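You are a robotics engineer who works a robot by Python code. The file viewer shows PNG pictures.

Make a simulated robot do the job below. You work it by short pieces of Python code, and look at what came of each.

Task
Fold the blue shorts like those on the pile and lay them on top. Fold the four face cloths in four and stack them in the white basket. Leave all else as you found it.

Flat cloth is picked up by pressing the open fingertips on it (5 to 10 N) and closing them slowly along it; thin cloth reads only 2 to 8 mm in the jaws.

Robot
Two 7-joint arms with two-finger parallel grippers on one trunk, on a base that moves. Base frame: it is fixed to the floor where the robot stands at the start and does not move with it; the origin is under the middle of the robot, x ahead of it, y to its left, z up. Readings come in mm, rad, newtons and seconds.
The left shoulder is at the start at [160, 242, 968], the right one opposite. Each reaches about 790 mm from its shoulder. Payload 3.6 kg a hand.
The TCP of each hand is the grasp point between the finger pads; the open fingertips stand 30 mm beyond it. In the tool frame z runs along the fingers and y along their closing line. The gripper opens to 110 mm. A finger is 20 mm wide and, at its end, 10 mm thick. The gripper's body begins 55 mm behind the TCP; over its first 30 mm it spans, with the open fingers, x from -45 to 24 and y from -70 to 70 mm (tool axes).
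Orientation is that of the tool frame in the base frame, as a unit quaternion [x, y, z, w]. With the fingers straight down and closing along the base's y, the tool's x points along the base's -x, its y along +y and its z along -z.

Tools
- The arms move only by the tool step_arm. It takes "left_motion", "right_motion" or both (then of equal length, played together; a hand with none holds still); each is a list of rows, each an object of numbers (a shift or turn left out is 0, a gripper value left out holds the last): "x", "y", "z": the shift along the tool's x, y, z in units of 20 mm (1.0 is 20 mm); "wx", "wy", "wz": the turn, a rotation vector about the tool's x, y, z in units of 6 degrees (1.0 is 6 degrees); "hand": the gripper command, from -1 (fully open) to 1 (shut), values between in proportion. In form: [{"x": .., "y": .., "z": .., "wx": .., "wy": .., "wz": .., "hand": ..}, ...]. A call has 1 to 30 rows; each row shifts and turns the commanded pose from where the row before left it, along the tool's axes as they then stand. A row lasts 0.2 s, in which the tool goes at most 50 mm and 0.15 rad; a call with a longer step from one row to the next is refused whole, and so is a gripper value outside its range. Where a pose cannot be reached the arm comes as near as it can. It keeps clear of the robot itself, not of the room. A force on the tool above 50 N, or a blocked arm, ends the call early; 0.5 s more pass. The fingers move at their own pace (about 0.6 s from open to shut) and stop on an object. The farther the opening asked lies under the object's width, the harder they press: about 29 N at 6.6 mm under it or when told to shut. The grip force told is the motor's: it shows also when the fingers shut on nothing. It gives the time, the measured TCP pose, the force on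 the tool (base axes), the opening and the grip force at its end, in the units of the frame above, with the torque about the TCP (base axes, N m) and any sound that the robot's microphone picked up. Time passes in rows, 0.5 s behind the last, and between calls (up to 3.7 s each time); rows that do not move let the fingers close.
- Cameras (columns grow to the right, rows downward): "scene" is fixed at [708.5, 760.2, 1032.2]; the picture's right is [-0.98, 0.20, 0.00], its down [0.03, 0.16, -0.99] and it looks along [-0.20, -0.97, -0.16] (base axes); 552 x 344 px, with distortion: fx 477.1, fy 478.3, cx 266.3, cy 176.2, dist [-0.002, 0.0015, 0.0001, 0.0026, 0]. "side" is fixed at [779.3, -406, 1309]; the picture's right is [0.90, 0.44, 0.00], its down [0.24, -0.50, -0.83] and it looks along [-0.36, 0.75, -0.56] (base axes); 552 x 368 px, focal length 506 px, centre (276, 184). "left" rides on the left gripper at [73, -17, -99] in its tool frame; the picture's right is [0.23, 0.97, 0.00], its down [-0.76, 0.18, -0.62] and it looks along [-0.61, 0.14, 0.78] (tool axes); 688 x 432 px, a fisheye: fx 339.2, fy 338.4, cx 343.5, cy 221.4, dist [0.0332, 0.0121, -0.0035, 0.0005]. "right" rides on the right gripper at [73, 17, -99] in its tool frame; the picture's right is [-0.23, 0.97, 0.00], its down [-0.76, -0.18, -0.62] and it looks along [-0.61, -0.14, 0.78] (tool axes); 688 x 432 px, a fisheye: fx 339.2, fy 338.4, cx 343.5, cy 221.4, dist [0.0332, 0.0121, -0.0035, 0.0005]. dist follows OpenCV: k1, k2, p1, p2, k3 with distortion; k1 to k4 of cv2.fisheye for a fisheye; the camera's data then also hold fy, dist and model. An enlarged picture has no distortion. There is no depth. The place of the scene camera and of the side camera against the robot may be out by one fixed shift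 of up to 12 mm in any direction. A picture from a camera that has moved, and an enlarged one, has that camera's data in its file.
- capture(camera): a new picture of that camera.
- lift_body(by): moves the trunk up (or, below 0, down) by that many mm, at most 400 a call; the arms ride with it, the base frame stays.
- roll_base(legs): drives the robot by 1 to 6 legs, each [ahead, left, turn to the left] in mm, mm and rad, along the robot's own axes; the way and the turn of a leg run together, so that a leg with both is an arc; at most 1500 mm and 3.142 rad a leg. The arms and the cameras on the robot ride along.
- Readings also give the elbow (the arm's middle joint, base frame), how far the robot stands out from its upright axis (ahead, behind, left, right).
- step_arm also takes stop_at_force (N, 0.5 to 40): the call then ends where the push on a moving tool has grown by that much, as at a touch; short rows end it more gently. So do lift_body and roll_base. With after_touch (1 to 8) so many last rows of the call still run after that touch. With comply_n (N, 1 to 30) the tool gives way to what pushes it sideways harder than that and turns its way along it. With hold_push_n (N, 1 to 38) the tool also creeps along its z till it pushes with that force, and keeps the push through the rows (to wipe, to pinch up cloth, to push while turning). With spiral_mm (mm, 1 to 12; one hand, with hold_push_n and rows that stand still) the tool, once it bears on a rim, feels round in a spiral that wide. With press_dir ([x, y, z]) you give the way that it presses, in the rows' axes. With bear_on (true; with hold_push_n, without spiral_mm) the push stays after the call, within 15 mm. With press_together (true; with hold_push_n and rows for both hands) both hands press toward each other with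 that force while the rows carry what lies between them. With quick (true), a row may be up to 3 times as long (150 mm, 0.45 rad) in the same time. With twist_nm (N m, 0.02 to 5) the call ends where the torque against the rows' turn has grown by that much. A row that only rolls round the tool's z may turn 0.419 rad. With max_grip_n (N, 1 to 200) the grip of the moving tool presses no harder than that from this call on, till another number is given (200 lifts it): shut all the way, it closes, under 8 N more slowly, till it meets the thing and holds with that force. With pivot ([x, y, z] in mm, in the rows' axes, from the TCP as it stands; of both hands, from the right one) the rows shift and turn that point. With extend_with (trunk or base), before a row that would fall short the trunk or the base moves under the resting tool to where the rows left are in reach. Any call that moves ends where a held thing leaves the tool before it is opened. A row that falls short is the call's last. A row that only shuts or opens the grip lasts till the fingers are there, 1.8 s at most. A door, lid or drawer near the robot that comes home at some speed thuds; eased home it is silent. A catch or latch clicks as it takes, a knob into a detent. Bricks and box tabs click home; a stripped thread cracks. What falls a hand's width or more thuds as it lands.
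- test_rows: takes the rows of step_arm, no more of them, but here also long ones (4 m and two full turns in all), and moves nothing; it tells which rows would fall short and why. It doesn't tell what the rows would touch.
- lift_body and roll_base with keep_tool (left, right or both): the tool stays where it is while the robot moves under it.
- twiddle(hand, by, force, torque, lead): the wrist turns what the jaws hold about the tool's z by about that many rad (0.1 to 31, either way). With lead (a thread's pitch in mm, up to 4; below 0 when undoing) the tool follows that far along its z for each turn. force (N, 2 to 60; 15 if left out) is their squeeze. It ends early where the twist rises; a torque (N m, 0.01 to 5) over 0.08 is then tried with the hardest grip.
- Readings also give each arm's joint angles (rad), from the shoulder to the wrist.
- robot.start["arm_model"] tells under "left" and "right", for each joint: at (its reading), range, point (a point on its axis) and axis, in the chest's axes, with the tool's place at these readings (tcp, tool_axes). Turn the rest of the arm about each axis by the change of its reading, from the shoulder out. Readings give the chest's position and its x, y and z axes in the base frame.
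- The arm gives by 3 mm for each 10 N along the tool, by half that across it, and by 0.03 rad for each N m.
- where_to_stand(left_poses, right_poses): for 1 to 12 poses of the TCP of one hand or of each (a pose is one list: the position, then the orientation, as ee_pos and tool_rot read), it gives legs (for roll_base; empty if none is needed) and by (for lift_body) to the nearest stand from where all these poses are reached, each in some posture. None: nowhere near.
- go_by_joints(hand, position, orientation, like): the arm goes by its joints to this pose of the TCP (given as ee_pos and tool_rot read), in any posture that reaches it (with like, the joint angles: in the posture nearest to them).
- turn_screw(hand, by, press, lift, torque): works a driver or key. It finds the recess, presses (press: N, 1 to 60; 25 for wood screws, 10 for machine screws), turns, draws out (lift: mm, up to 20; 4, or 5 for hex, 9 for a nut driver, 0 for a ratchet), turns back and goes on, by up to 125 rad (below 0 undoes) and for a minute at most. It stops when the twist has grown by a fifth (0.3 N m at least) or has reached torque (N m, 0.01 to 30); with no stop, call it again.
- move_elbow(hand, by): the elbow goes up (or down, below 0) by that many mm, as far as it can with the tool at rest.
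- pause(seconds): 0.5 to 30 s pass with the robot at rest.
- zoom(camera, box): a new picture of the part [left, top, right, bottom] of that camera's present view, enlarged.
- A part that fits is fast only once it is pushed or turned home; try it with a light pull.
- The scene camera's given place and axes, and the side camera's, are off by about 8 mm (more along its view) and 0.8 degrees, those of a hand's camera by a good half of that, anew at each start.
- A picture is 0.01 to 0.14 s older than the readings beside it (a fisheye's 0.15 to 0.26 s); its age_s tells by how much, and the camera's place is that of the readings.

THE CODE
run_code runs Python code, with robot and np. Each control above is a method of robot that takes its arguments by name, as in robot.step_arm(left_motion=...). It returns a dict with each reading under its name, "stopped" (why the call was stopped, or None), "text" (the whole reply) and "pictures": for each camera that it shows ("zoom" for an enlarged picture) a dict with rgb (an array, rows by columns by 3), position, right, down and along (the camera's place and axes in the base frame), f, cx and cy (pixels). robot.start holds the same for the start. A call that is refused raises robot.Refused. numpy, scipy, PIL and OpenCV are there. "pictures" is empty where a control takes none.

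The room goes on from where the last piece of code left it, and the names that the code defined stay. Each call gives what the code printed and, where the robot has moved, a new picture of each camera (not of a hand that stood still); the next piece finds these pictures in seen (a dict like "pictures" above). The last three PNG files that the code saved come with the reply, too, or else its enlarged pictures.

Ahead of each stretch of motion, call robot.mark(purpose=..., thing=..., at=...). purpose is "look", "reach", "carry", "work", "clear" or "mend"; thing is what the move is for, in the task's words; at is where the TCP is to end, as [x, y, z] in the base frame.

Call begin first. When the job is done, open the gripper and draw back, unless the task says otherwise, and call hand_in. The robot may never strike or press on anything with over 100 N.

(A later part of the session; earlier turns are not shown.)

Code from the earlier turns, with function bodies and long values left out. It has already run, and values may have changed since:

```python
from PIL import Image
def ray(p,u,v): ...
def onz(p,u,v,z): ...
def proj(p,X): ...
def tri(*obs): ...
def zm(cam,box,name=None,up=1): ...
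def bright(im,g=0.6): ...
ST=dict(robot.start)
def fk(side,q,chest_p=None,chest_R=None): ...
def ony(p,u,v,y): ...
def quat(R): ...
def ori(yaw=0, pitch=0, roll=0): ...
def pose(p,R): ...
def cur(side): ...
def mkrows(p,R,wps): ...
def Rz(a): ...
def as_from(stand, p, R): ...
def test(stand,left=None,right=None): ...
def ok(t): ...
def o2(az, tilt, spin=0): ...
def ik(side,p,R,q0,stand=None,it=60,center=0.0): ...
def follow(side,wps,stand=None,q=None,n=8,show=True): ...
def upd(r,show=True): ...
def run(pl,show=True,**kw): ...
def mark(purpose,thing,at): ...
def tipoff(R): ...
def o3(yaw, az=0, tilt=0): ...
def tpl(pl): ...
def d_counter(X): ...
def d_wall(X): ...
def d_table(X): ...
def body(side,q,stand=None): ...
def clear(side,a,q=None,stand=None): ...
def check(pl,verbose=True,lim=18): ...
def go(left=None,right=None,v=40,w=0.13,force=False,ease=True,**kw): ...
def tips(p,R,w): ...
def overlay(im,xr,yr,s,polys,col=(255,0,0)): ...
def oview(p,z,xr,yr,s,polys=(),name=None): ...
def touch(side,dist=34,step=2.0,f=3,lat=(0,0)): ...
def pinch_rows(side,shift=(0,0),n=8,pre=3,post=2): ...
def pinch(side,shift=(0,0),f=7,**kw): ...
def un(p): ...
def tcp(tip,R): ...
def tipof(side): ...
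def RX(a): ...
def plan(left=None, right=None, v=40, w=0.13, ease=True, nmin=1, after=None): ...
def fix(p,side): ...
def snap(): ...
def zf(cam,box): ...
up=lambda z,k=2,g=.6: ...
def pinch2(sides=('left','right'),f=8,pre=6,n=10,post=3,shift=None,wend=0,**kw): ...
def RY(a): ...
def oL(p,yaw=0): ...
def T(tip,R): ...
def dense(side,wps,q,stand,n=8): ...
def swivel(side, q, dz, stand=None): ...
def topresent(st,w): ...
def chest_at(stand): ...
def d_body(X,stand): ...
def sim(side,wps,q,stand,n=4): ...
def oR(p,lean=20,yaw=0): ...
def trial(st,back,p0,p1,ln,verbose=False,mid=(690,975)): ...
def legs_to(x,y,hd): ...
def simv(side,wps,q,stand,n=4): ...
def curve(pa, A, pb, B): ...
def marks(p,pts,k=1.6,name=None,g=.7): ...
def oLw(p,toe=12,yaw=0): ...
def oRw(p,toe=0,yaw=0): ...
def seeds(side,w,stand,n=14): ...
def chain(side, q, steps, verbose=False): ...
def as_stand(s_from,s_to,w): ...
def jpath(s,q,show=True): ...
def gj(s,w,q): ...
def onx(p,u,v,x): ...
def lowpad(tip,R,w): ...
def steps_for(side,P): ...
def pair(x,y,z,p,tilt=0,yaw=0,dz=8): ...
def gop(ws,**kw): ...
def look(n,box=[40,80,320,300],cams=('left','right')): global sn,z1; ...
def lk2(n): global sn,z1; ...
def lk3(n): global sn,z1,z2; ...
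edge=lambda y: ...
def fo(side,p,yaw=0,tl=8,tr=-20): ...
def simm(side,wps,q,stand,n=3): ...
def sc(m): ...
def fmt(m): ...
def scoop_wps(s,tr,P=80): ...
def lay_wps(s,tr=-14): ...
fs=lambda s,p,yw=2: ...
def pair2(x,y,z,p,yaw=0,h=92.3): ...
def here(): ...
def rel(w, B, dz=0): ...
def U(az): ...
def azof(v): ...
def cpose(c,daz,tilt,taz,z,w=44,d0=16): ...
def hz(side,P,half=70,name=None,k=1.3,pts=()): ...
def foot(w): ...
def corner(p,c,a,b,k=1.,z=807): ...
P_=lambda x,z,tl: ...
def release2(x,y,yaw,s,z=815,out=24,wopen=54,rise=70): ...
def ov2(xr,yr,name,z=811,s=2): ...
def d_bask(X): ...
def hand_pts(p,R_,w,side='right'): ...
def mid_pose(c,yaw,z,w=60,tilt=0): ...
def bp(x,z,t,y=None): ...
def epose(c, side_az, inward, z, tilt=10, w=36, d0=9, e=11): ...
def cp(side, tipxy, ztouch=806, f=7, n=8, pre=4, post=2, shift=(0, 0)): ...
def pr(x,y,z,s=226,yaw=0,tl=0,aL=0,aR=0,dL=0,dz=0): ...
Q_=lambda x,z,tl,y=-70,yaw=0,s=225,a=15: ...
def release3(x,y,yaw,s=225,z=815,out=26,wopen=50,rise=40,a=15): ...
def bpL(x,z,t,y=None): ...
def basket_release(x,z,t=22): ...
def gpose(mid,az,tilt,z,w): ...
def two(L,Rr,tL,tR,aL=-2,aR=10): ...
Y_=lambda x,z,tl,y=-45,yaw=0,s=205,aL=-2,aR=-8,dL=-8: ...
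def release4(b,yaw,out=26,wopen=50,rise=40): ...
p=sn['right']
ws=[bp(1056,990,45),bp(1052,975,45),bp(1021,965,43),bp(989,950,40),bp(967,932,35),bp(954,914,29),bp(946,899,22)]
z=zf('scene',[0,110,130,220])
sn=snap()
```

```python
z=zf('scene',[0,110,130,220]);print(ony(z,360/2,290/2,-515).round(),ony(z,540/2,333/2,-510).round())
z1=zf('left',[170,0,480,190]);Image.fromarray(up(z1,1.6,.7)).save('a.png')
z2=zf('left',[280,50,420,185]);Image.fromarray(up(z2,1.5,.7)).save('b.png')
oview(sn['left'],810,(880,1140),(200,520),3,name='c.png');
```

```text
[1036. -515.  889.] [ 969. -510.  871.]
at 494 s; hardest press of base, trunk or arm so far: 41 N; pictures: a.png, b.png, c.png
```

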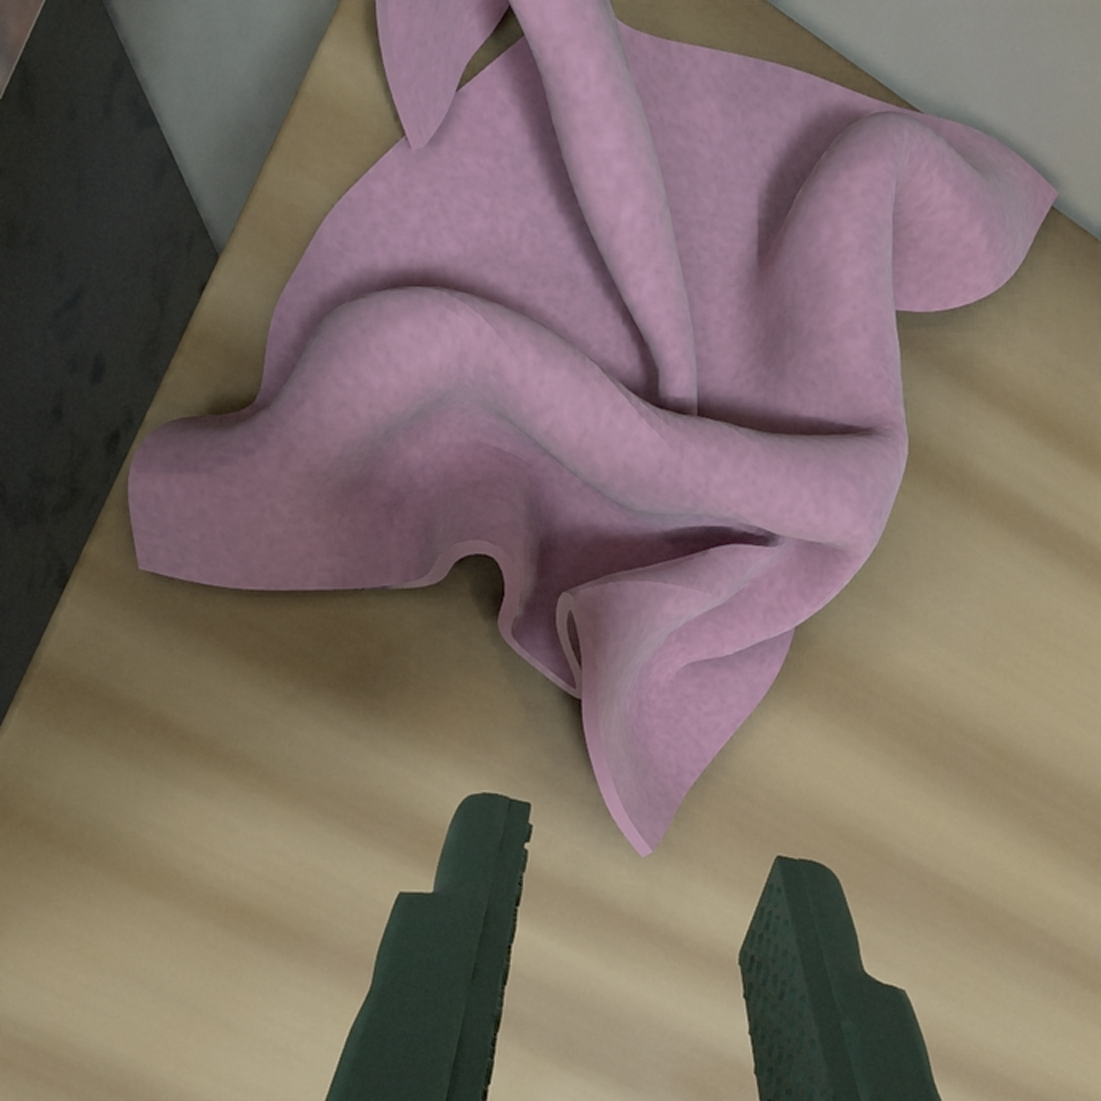

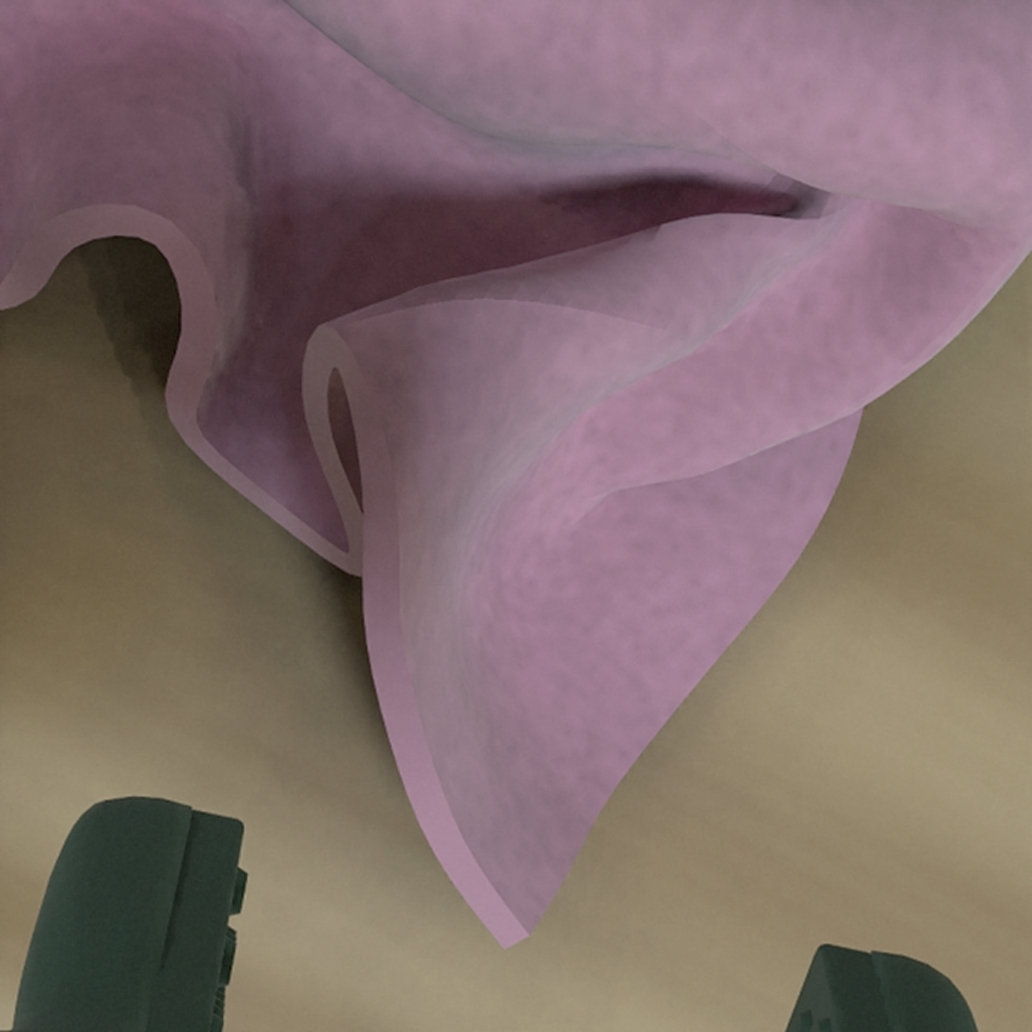

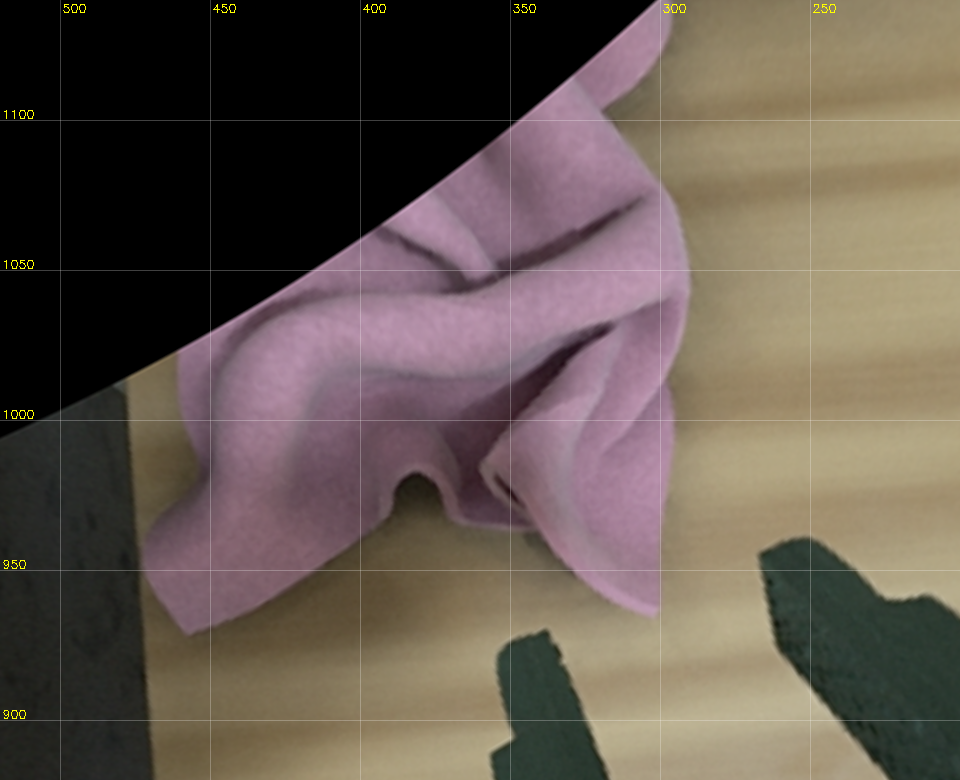

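```python
for az,tl in [(25,30),(35,28),(35,20)]:
    ws=[gpose((945,315),az,tl,850,0)[:2],gpose((955,315),az,tl,807,0)[:2],gpose((945,280),az,tl,828,0)[:2],gpose((925,150),az-5,tl,830,0)[:2],gpose((875,-20),az-10,tl-3,830,0)[:2],gpose((795,-125),az-15,tl-8,815,0)[:2]]
    pl=plan(left=ws)
    for dz in(0,60,100,130):
        q,e=swivel('left',ST['left_joint angles'],dz) if dz else (ST['left_joint angles'],0)
        m,E,qq,err=clear('left',pl['left'],q);print(az,tl,dz,np.round(e),{k:round(v) for k,v in m.items() if v<90},E[3].round(),E[-1].round(),qq.round(2),round(err))
```

```text
25 30 0 0 {'arm-counter': 38, 'arm-table': 87, 'hand-table': 73} [599. 382. 957.] [634. 127. 946.] [ 1.38 -0.2  -1.17  1.33  1.46 -2.35 -0.88] 0
25 30 60 [ 577.  439. 1069.] {'arm-counter': 67, 'hand-table': 73} [ 603.  403. 1015.] [ 661.  145. 1019.] [ 1.67 -0.13 -1.52  1.33  1.66 -1.98 -0.87] 0
25 30 100 [ 571.  442. 1109.] {'hand-table': 73} [ 608.  404. 1054.] [ 665.  143. 1066.] [ 1.85 -0.14 -1.73  1.33  1.77 -1.75 -0.91] 0
25 30 130 [ 567.  438. 1139.] {'hand-table': 73} [ 612.  400. 1082.] [ 662.  135. 1098.] [ 1.97 -0.17 -1.88  1.33  1.85 -1.58 -0.94] 0
35 28 0 0 {'arm-counter': 51, 'hand-table': 76} [612. 368. 965.] [636. 116. 957.] [ 1.42 -0.23 -1.17  1.25  1.54 -2.39 -0.69] 0
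35 28 60 [ 577.  439. 1069.] {'arm-counter': 80, 'hand-table': 76} [ 616.  388. 1020.] [ 659.  132. 1025.] [ 1.69 -0.17 -1.53  1.25  1.74 -2.03 -0.72] 0
35 28 100 [ 571.  442. 1109.] {'hand-table': 76} [ 620.  388. 1058.] [ 661.  129. 1069.] [ 1.86 -0.18 -1.74  1.25  1.86 -1.79 -0.77] 0
35 28 130 [ 567.  438. 1139.] {'hand-table': 76} [ 623.  382. 1085.] [ 658.  122. 1099.] [ 1.97 -0.21 -1.89  1.25  1.95 -1.63 -0.82] 0
35 20 0 0 {'arm-counter': 54, 'hand-table': 87} [624. 355. 978.] [642. 119. 972.] [ 1.47 -0.22 -1.16  1.16  1.66 -2.31 -0.77] 0
35 20 60 [ 577.  439. 1069.] {'hand-table': 87} [ 626.  373. 1026.] [ 660.  134. 1031.] [ 1.71 -0.17 -1.51  1.16  1.86 -1.96 -0.84] 0
35 20 100 [ 571.  442. 1109.] {'hand-table': 87} [ 628.  375. 1060.] [ 662.  132. 1071.] [ 1.86 -0.18 -1.73  1.16  1.99 -1.74 -0.91] 0
35 20 130 [ 567.  438. 1139.] {'hand-table': 87} [ 631.  370. 1084.] [ 659.  125. 1098.] [ 1.97 -0.2  -1.89  1.16  2.09 -1.59 -0.97] 0
at 494 s; hardest press of base, trunk or arm so far: 41 N; pictures: none, as the robot has not moved
```

```python
az,tl=33,26
g=gpose((945,313),az,tl,848,36)
mark('reach','pink face cloth',g[0]);go(left=[g[:2]],v=30)
zl=hz('left',[955,320,815],half=110,name='a.png',k=1.5,pts=foot(gpose((948,316),az,tl,808,36)))
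```

```text
left clear {'arm-counter': 49} elbow end [613. 375. 979.] zmin 979.0 q [ 1.43  0.61 -0.89  1.29  1.38 -2.   -1.48] ikerr 0 
5 rows: every row is in reach
left [940.7 310.1 879.6] F [-0.8, -0.1, -1.0] w 36.1 g 0.1 elb [612. 376. 979.] q [ 1.43  0.62 -0.9   1.3   1.38 -2.   -1.48]
right [ 938.  -456.6 1019.4] F [-0.2, 0.3, 0.3] w 37.5 g 0.0 elb [ 580. -491. 1106.] q [ 1.99  0.88 -1.39  1.09  1.98 -1.72 -0.91]
base [249.0, -29.0, 0.003] chest [341.8, -27.8, 1074.1] t 495.2
  > left joints allow a turn about the tool's z of: [1.396, -5.585]
  > hardest press of base, trunk or arm so far: 41 N
  > stops so far: 1
at 495 s; hardest press of base, trunk or arm so far: 41 N; pictures: scene, left, side, a.png
```

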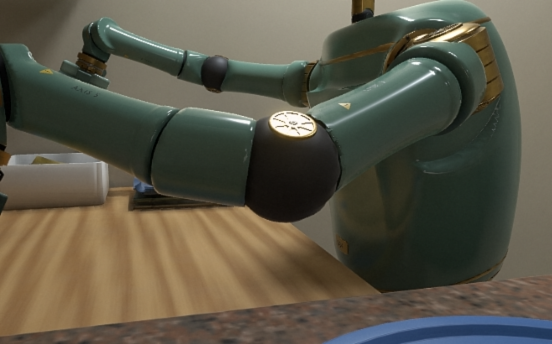

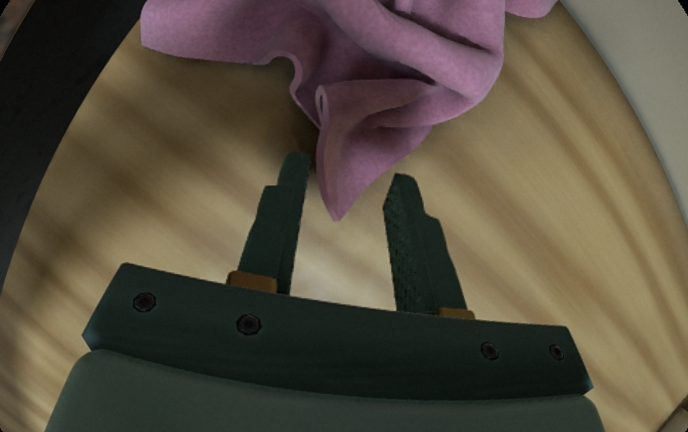

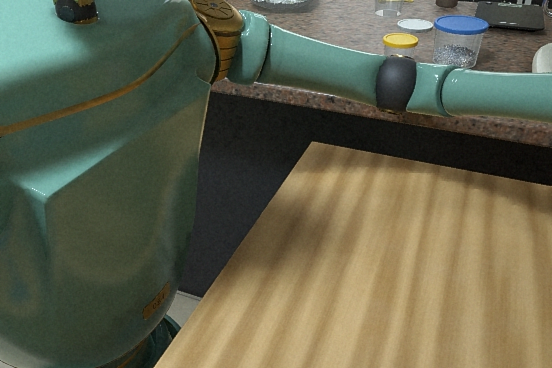

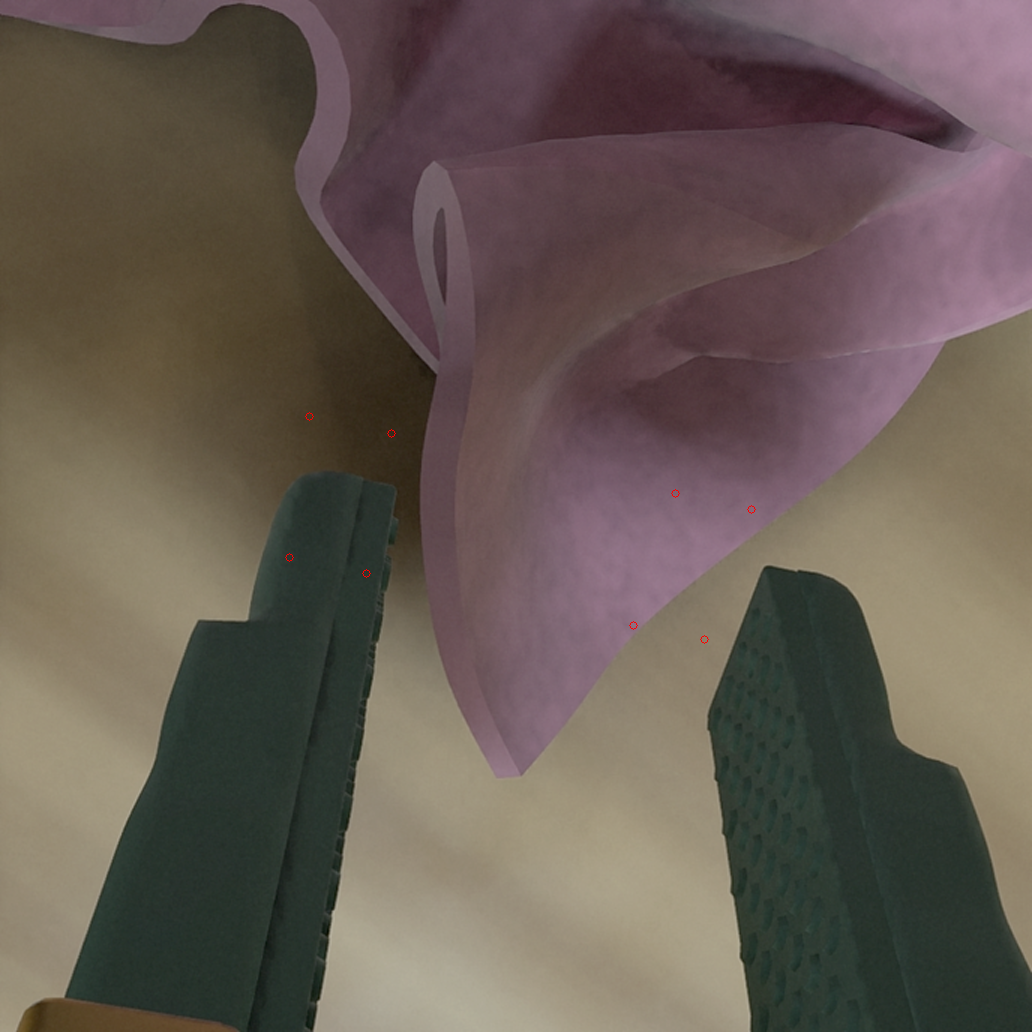

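```python
print(tri((z2,517/1.5,940/1.5),(zl,510/1.5,775/1.5)),tri((z2,328/1.5,324/1.5),(zl,435/1.5,162/1.5)))
g=gpose((943,313),az,tl,810,36)
mark('reach','pink face cloth',g[0])
pl=plan(left=[g[:2]],v=16);assert check(pl)
pl['left']+=[(g[0],g[1],18),(g[0],g[1],0)]
run(pl)
zl=hz('left',[955,320,815],half=110,name='a.png',k=1.5)
```

```text
(array([934. , 302.4, 827.1]), [0.2, 0.2]) (array([973.4, 354.2, 857.2]), [0.3, 0.3])
left clear {'arm-counter': 48} elbow end [606. 375. 963.] zmin 963.0 q [ 1.37  0.61 -0.92  1.28  1.3  -1.89 -1.51] ikerr 0 
4 rows: every row is in reach
left [939.8 311.6 841.6] F [-0.6, 0.0, -1.2] w 3.1 g 20.5 elb [606. 376. 963.] q [ 1.37  0.62 -0.92  1.28  1.31 -1.9  -1.52]
right [ 938.1 -456.6 1019.2] F [0.0, 0.2, 0.4] w 37.5 g 0.1 elb [ 580. -491. 1106.] q [ 1.99  0.88 -1.39  1.09  1.98 -1.72 -0.91]
base [249.0, -29.0, 0.003] chest [341.8, -27.8, 1074.1] t 497.5
  > left joints allow a turn about the tool's z of: [1.396, -5.585]
  > hardest press of base, trunk or arm so far: 41 N
  > stops so far: 1
at 498 s; hardest press of base, trunk or arm so far: 41 N; pictures: scene, left, side, a.png
```

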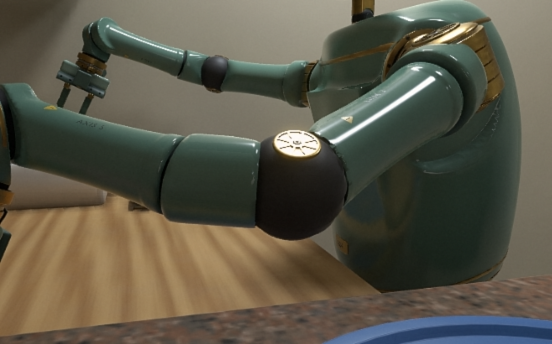

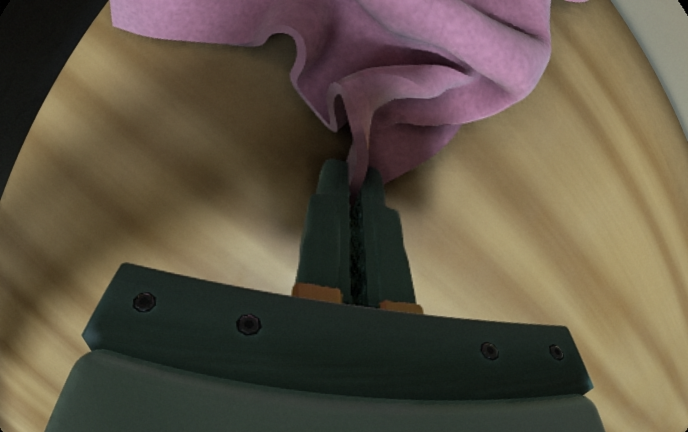

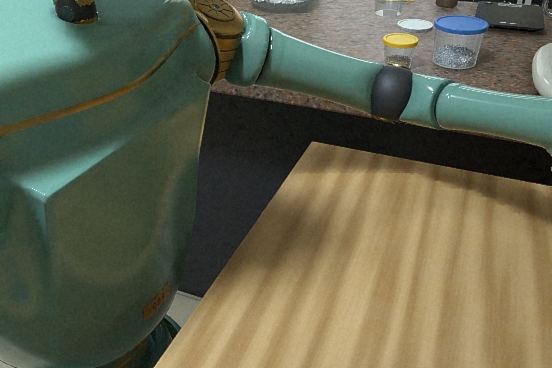

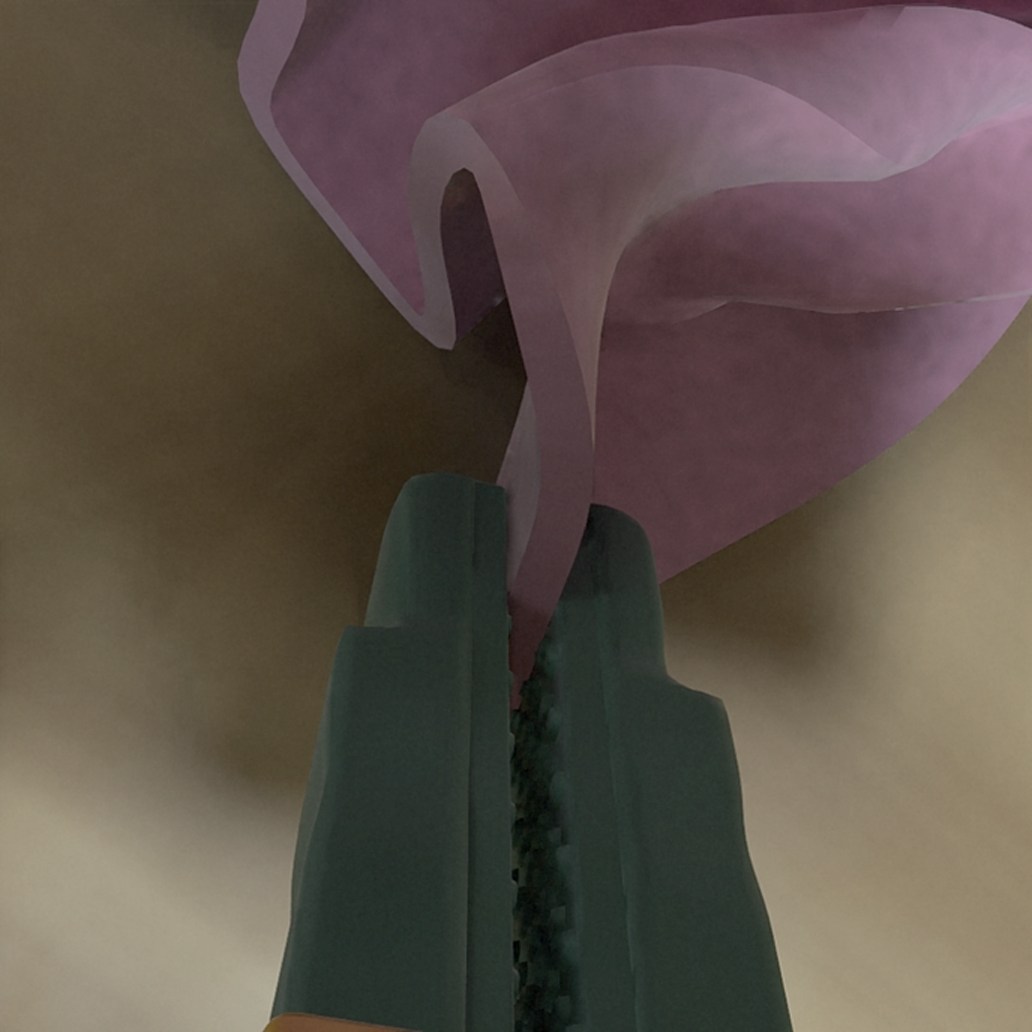

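```python
def lean(az,taz,tl): return Rz(taz)@RY(-tl)@o2(az-taz,0)
ws=[T([942,285,834],lean(38,26,26)),T([925,150,838],lean(55,5,28)),T([880,-15,836],lean(68,-12,30)),T([800,-122,828],lean(72,-15,30))]
mark('carry','pink face cloth',ws[-1][0]);go(left=ws,v=30)
sn=snap()
Image.fromarray(up(zf('scene',[0,170,220,320]),2,.75)).save('b.png')
Image.fromarray(np.hstack([bright(sn['left']['rgb'],.7),bright(sn['right']['rgb'],.7)])).save('c.png')
```

```text
left clear {'arm-counter': 48, 'arm-table': 47, 'hand-table': 69} elbow end [623. 164. 906.] zmin 906.0 q [ 1.24 -0.08 -1.1   1.61  1.21 -2.18  0.11] ikerr 0 
17 rows: every row is in reach
left [ 788.8 -118.3  851.5] F [-0.3, 0.3, -0.6] w 3.1 g 19.7 elb [625. 167. 909.] q [ 1.26 -0.07 -1.11  1.61  1.22 -2.17  0.11]
right [ 938.  -456.8 1019.2] F [0.0, 0.3, 0.1] w 37.5 g 0.1 elb [ 580. -491. 1106.] q [ 1.99  0.88 -1.39  1.09  1.98 -1.72 -0.91]
base [249.0, -29.0, 0.003] chest [341.8, -28.0, 1074.1] t 502.0
  > left joints allow a turn about the tool's z of: [3.142, -2.094]
  > hardest press of base, trunk or arm so far: 41 N
  > stops so far: 1
at 502 s; hardest press of base, trunk or arm so far: 41 N; pictures: scene, left, side, b.png, c.png
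```

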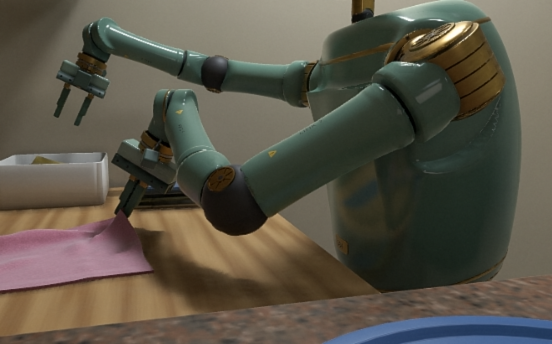

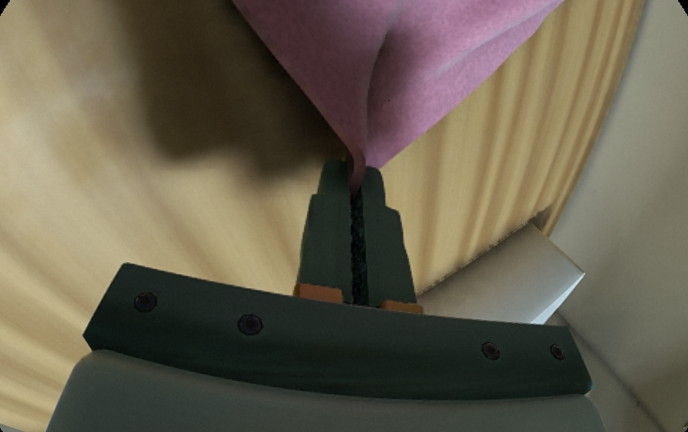

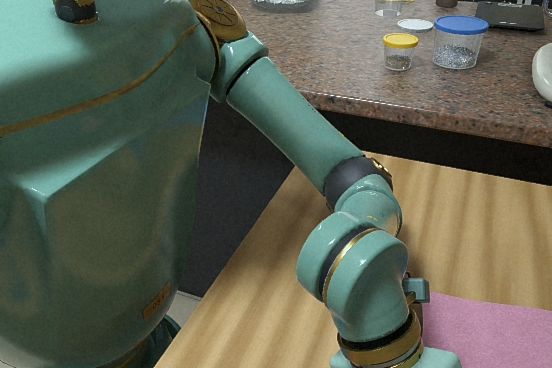

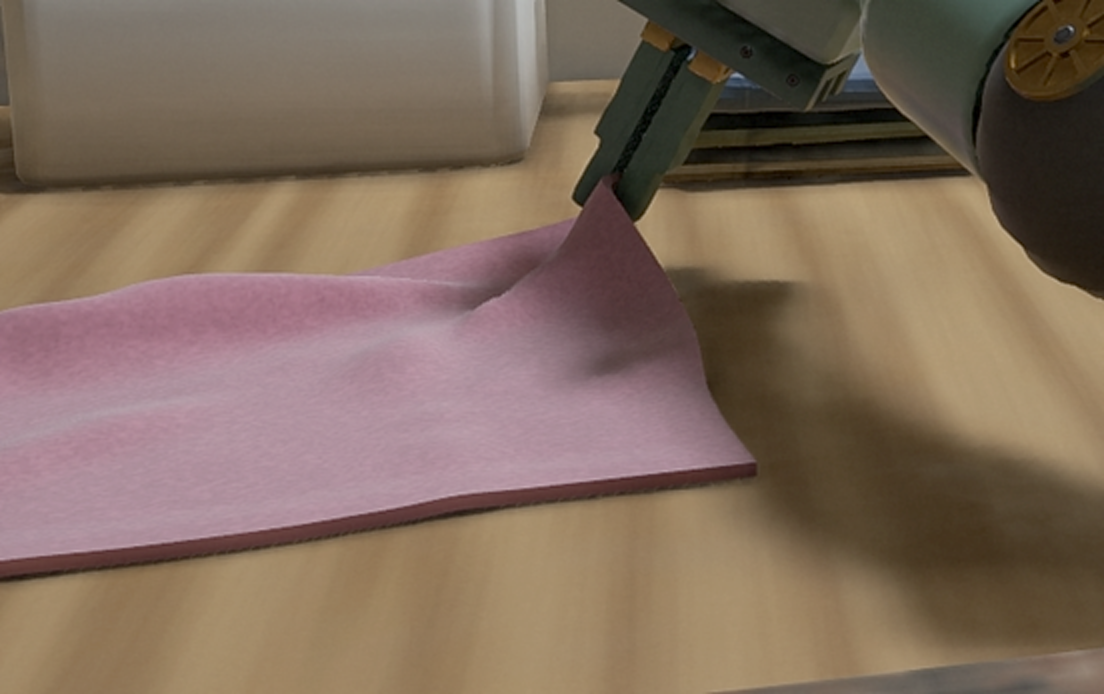

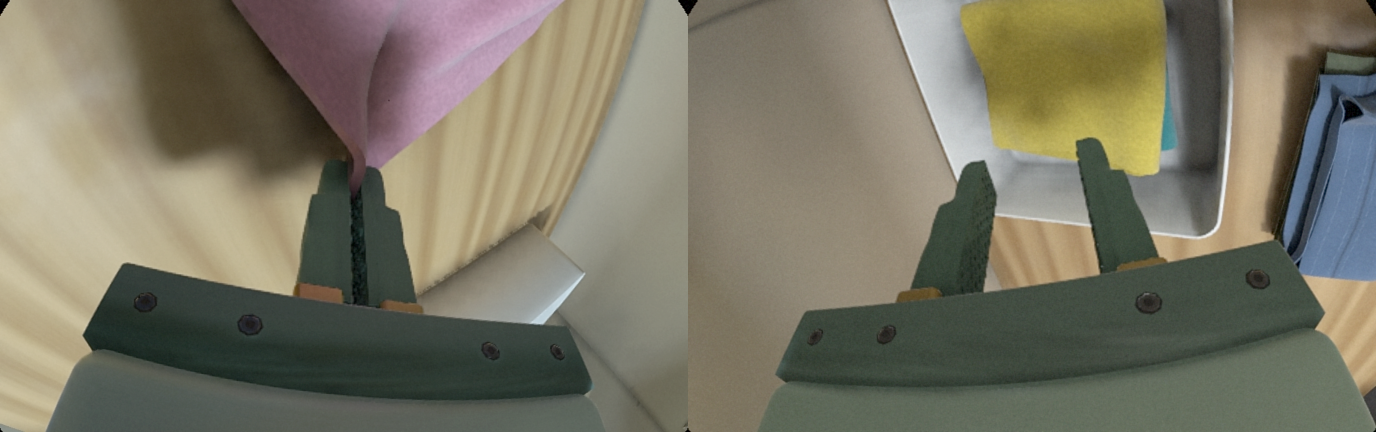

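```python
z=zf('scene',[0,170,220,320]);print(onz(z,756/2,466/2,799).round(),onz(z,450/2,500/2,799).round(), onz(z,706/2,385/2,799).round())
print(onz(sn['side'],432,293,807).round(),onz(sn['side'],550,309,807).round())
p,R_=cur('left');o=U(190)
rel_=[(p+[0,0,-5],R_),(p+[0,0,-7]+o*3,R_,14),(p+[0,0,-6]+o*8,R_,26),(p+[0,0,-3]+o*14,R_,32),(p+[0,0,8]+o*20,R_)]
pr_,Rr_=cur('right')
W={'left':rel_,'right':[(pr_,Rr_)]*5}
gL=gpose((752,103),10,18,838,32);gR=gpose((788,-113),12,18,850,32)
pl=plan(left=[(p+[-25,25,55],R_),T([755,20,900],lean(35,5,22)),T([754,95,872],o2(12,18)),gL[:2]],
        right=[T([915,-430,1000],RY(-25)@o2(-70,0)),T([850,-320,985],RY(-22)@o2(-35,0)),T([805,-190,915],o2(2,19)),gR],after=W,v=38)
print(check(pl))
for dz in(50,90):
    q,e=swivel('left',ST['left_joint angles'],dz)
    m,E,qq,err=clear('left',pl['left']+[gpose((752,103),10,18,803,32)],q);print('  ',dz,np.round(e),{k:round(v) for k,v in m.items() if v<90},E[-1].round(),qq.round(2))
m,E,qq,err=clear('left',pl['left']+[gpose((752,103),10,18,803,32)]);print({k:round(v) for k,v in m.items() if v<90},E[-1].round())
```

```text
[735. 120. 799.] [820. 130. 799.] [754.  40. 799.]
[758. 120. 807.] [902. 159. 807.]
left clear {'arm-table': 45, 'hand-table': 63} elbow end [604. 330. 911.] zmin 904.0 q [ 1.2   0.45 -0.9   2.07  2.12 -2.86 -0.54] ikerr 0 
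right clear {'arm-wall': 36, 'hand-wall': 27} elbow end [ 645. -401. 1046.] zmin 1046.0 q [ 1.75  0.53 -1.48  1.9   1.8  -1.82 -1.41] ikerr 0 
22 rows: every row is in reach
True
   50 [654. 188. 963.] {'arm-counter': 55, 'arm-table': 70, 'hand-table': 63} [603. 353. 929.] [ 1.27  0.54 -1.1   2.06  1.77 -2.39 -0.84]
   90 [ 665.  194. 1002.] {'arm-counter': 63, 'hand-table': 63} [616. 369. 980.] [ 1.48  0.61 -1.34  2.06  1.73 -2.12 -0.89]
{'arm-counter': 75, 'arm-table': 11, 'hand-table': 63} [580. 315. 870.]
at 502 s; hardest press of base, trunk or arm so far: 41 N; pictures: scene, side, 1412_zoom.png
```

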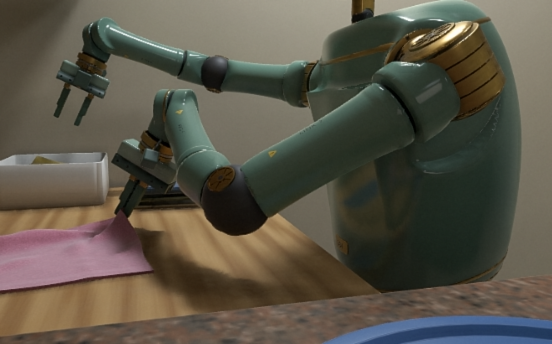

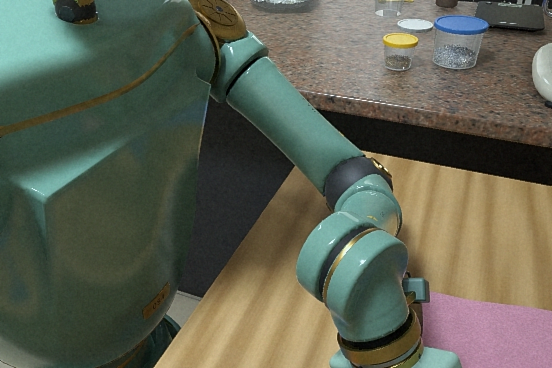

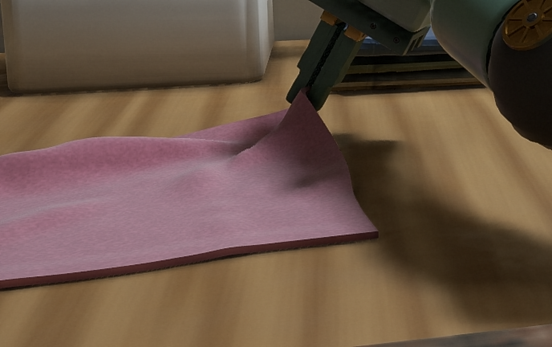

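```python
mark('clear','pink face cloth',rel_[-1][0])
upd(robot.move_elbow(hand='left',by=90),False)
gL=gpose((756,93),12,18,838,32)
pl=plan(left=[(p+[-25,25,55],R_),T([757,15,900],lean(35,5,22)),T([758,85,872],o2(13,18)),gL[:2]],
        right=[T([915,-425,1000],RY(-25)@o2(-70,0)),T([850,-315,985],RY(-22)@o2(-35,0)),T([805,-190,915],o2(2,19)),gR],after=W,v=38)
assert check(pl,lim=30)
run({'left':pl['left'][:5]},show=False)
mark('reach','pink face cloth',gR[0])
run({s:pl[s][5:] for s in pl})
sn=snap()
Image.fromarray(up(zf('scene',[0,170,220,320]),2,.75)).save('b.png')
zl=hz('left',[760,100,807],half=110,k=1.);zr=hz('right',[790,-120,807],half=110,k=1.)
Image.fromarray(np.hstack([marks(zl,foot(gpose((756,93),12,18,806,32)),1.),marks(zr,foot(gpose((788,-113),12,18,806,32)),1.)])).save('c.png')
ov2((680,920),(-200,180),'a.png',z=807,s=2)
```

```text
left clear {'hand-table': 63} elbow end [629. 356. 994.] zmin 984.0 q [ 1.54  0.56 -1.29  2.04  1.88 -2.25 -0.77] ikerr 0 
right clear {'arm-wall': 37, 'hand-wall': 27} elbow end [ 645. -401. 1045.] zmin 1045.0 q [ 1.75  0.53 -1.48  1.9   1.8  -1.83 -1.41] ikerr 0 
22 rows: every row is in reach
left [756.7  93.8 869.8] F [-0.7, -0.3, -0.7] w 32.2 g 0.0 elb [629. 357. 996.] q [ 1.55  0.56 -1.3   2.04  1.88 -2.25 -0.77]
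right [ 789.2 -112.4  881.3] F [-0.2, 0.1, 0.4] w 31.6 g 0.1 elb [ 646. -399. 1048.] q [ 1.76  0.52 -1.49  1.89  1.8  -1.83 -1.4 ]
base [249.0, -29.0, 0.003] chest [341.8, -27.8, 1073.7] t 508.3
  > left joints allow a turn about the tool's z of: [2.443, -3.84]
  > right joints allow a turn about the tool's z of: [4.538, -1.571]
  > hardest press of base, trunk or arm so far: 41 N
  > stops so far: 1
at 508 s; hardest press of base, trunk or arm so far: 41 N; pictures: scene, right, left, side, b.png, c.png, a.png
```

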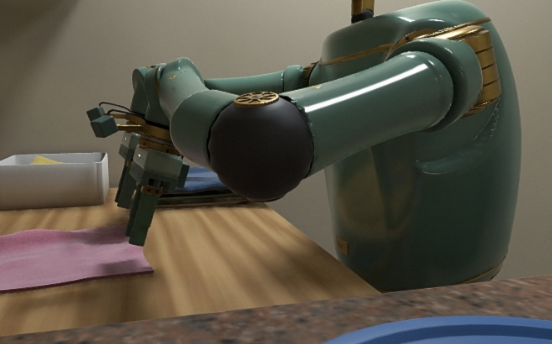

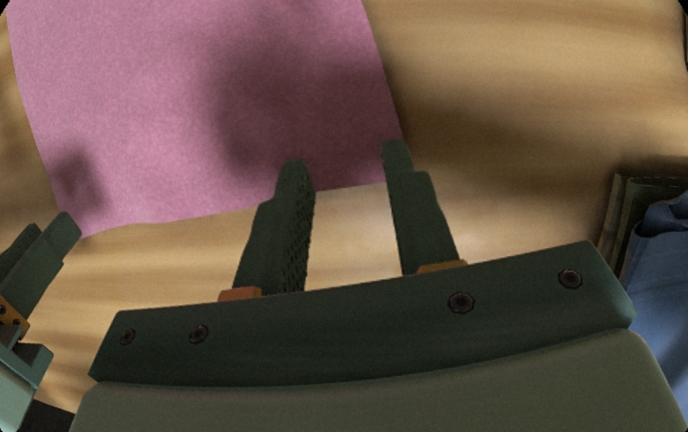

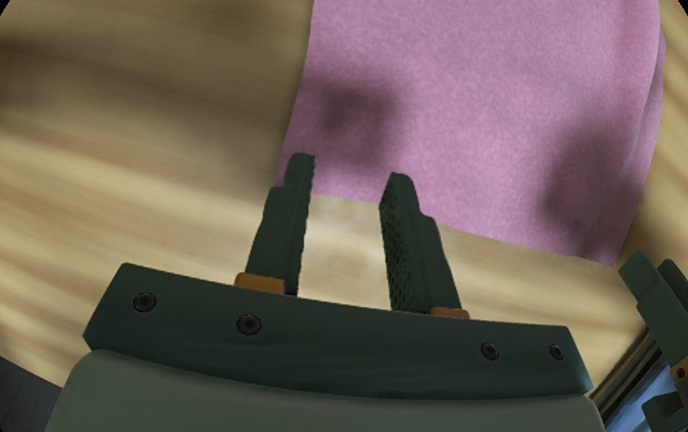

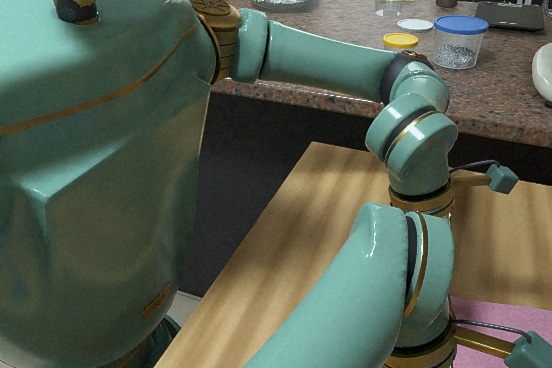

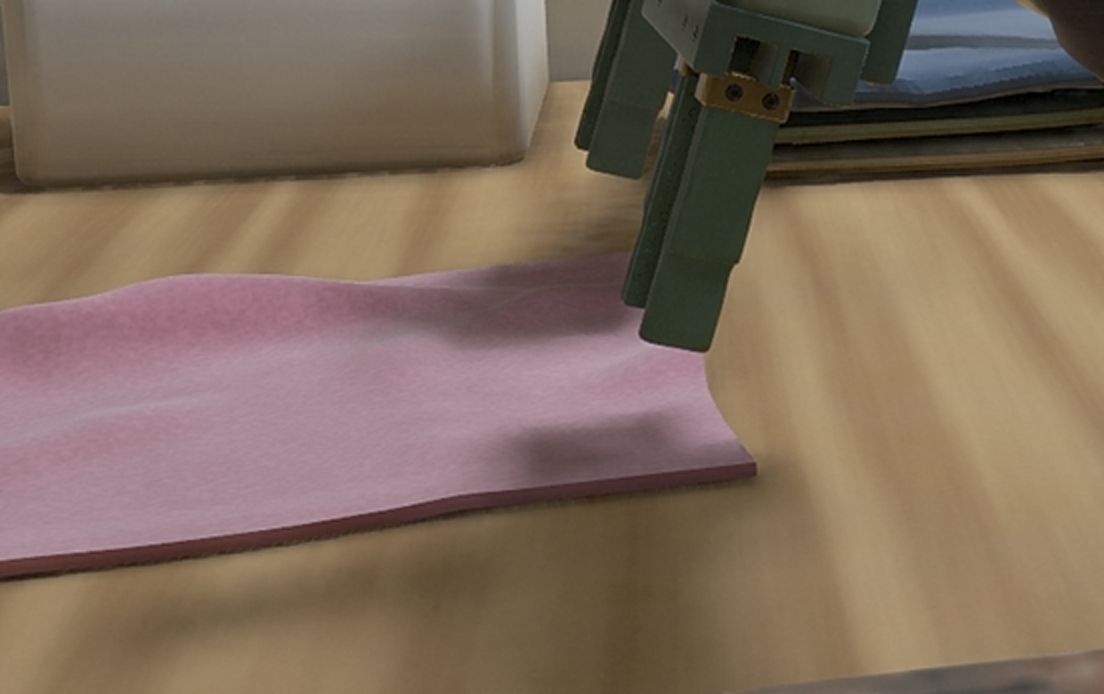

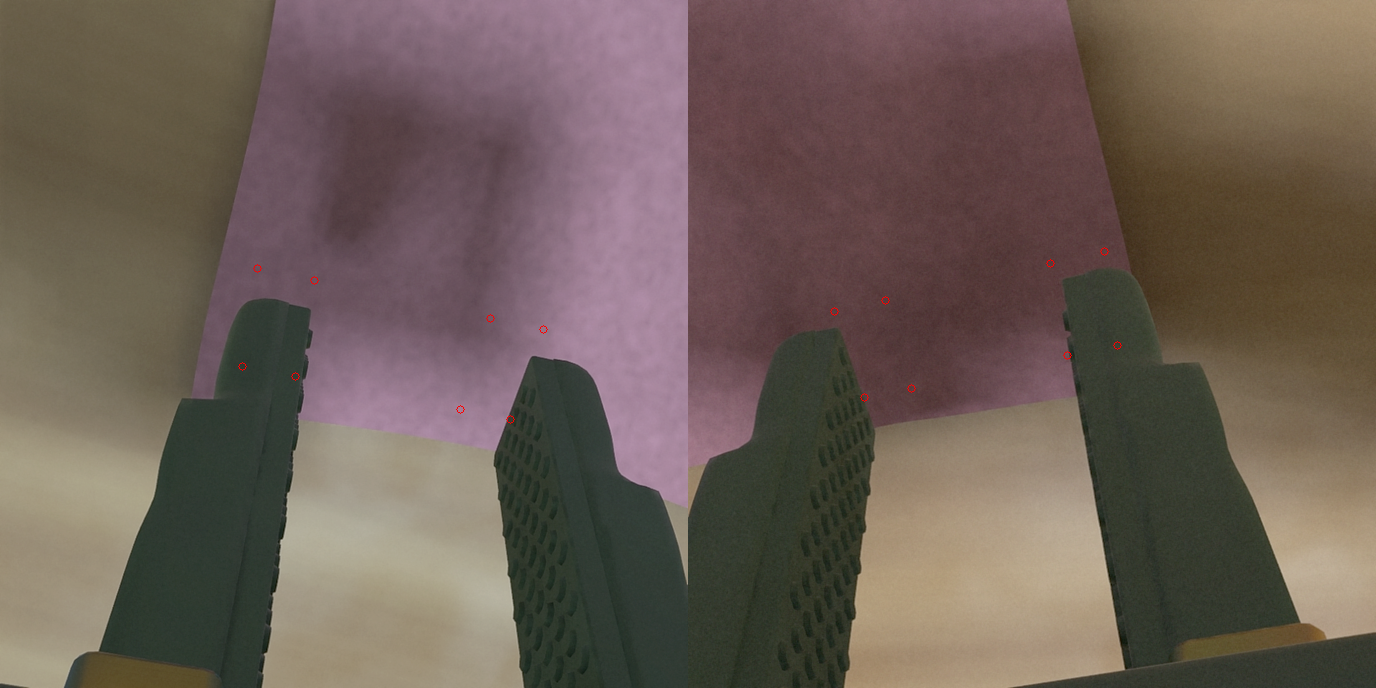

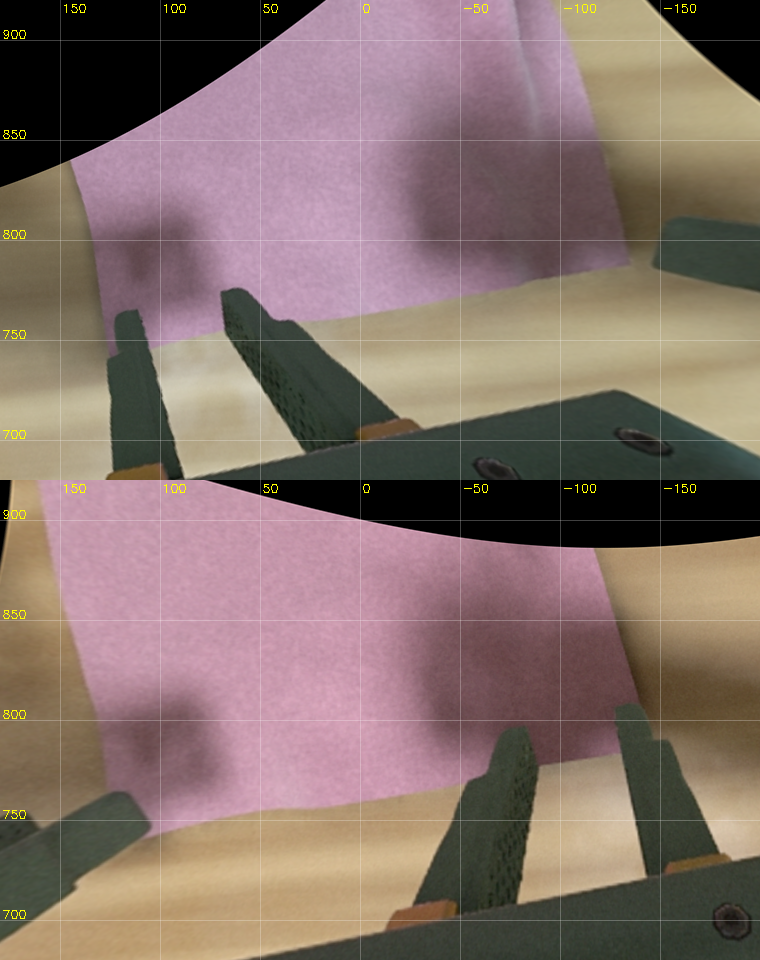

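```python
gL=gpose((755.5,99),12,18,814,32);gR=gpose((789.5,-116),12,18,817,32)
mark('reach','pink face cloth',gR[0])
go(left=[gL[:2]],right=[gR[:2]],v=14,show=False)
n=8;rows={}
for sd,sh in(('left',U(-80)*14),('right',U(100)*14)):
    p,R_=cur(sd);wp=[(p,R_)]*4+[(p+sh*(i+1)/n,R_,32*(1-(i+1)/n)) for i in range(n)]+[(p+sh,R_)]*2
    rows[sd+'_motion']=mkrows(p,R_,wp)
try:
    upd(robot.step_arm(**rows,hold_push_n=7,press_dir=[float(x) for x in R_.T@[0,0,-1.]]))
except robot.Refused as e: print('refused',e)
print([(cur(s)[0]-tipoff(cur(s)[1])).round(1) for s in('left','right')])
zl=hz('left',tipof('left'),half=110,k=1.);zr=hz('right',tipof('right'),half=110,k=1.)
Image.fromarray(np.hstack([marks(zl,[],1.),marks(zr,[],1.)])).save('c.png')
```

```text
left clear {'arm-counter': 68} elbow end [620. 361. 976.] zmin 976.0 q [ 1.47  0.58 -1.29  2.04  1.79 -2.21 -0.82] ikerr 0 
right clear {} elbow end [ 641. -403. 1024.] zmin 1024.0 q [ 1.68  0.54 -1.5   1.89  1.7  -1.77 -1.44] ikerr 0 
4 rows: every row is in reach
left [756.9  86.2 835.8] F [-0.3, 2.2, 6.8] w 3.9 g 28.6 elb [624. 350. 970.] q [ 1.46  0.54 -1.31  2.02  1.74 -2.2  -0.81]
right [ 787.3 -103.4  837.6] F [-0.3, -2.2, 7.8] w 4.5 g 19.4 elb [ 644. -394. 1016.] q [ 1.65  0.5  -1.51  1.88  1.65 -1.76 -1.42]
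base [249.0, -29.0, 0.003] chest [341.0, -27.6, 1073.7] t 512.6
  > left joints allow a turn about the tool's z of: [2.269, -3.84]
  > right joints allow a turn about the tool's z of: [4.363, -1.571]
  > hardest press of base, trunk or arm so far: 41 N
  > stops so far: 1
[array([757. ,  86.1, 804.2]), array([ 787.4, -103.3,  806. ])]
at 513 s; hardest press of base, trunk or arm so far: 41 N; pictures: scene, right, left, side, c.png
```

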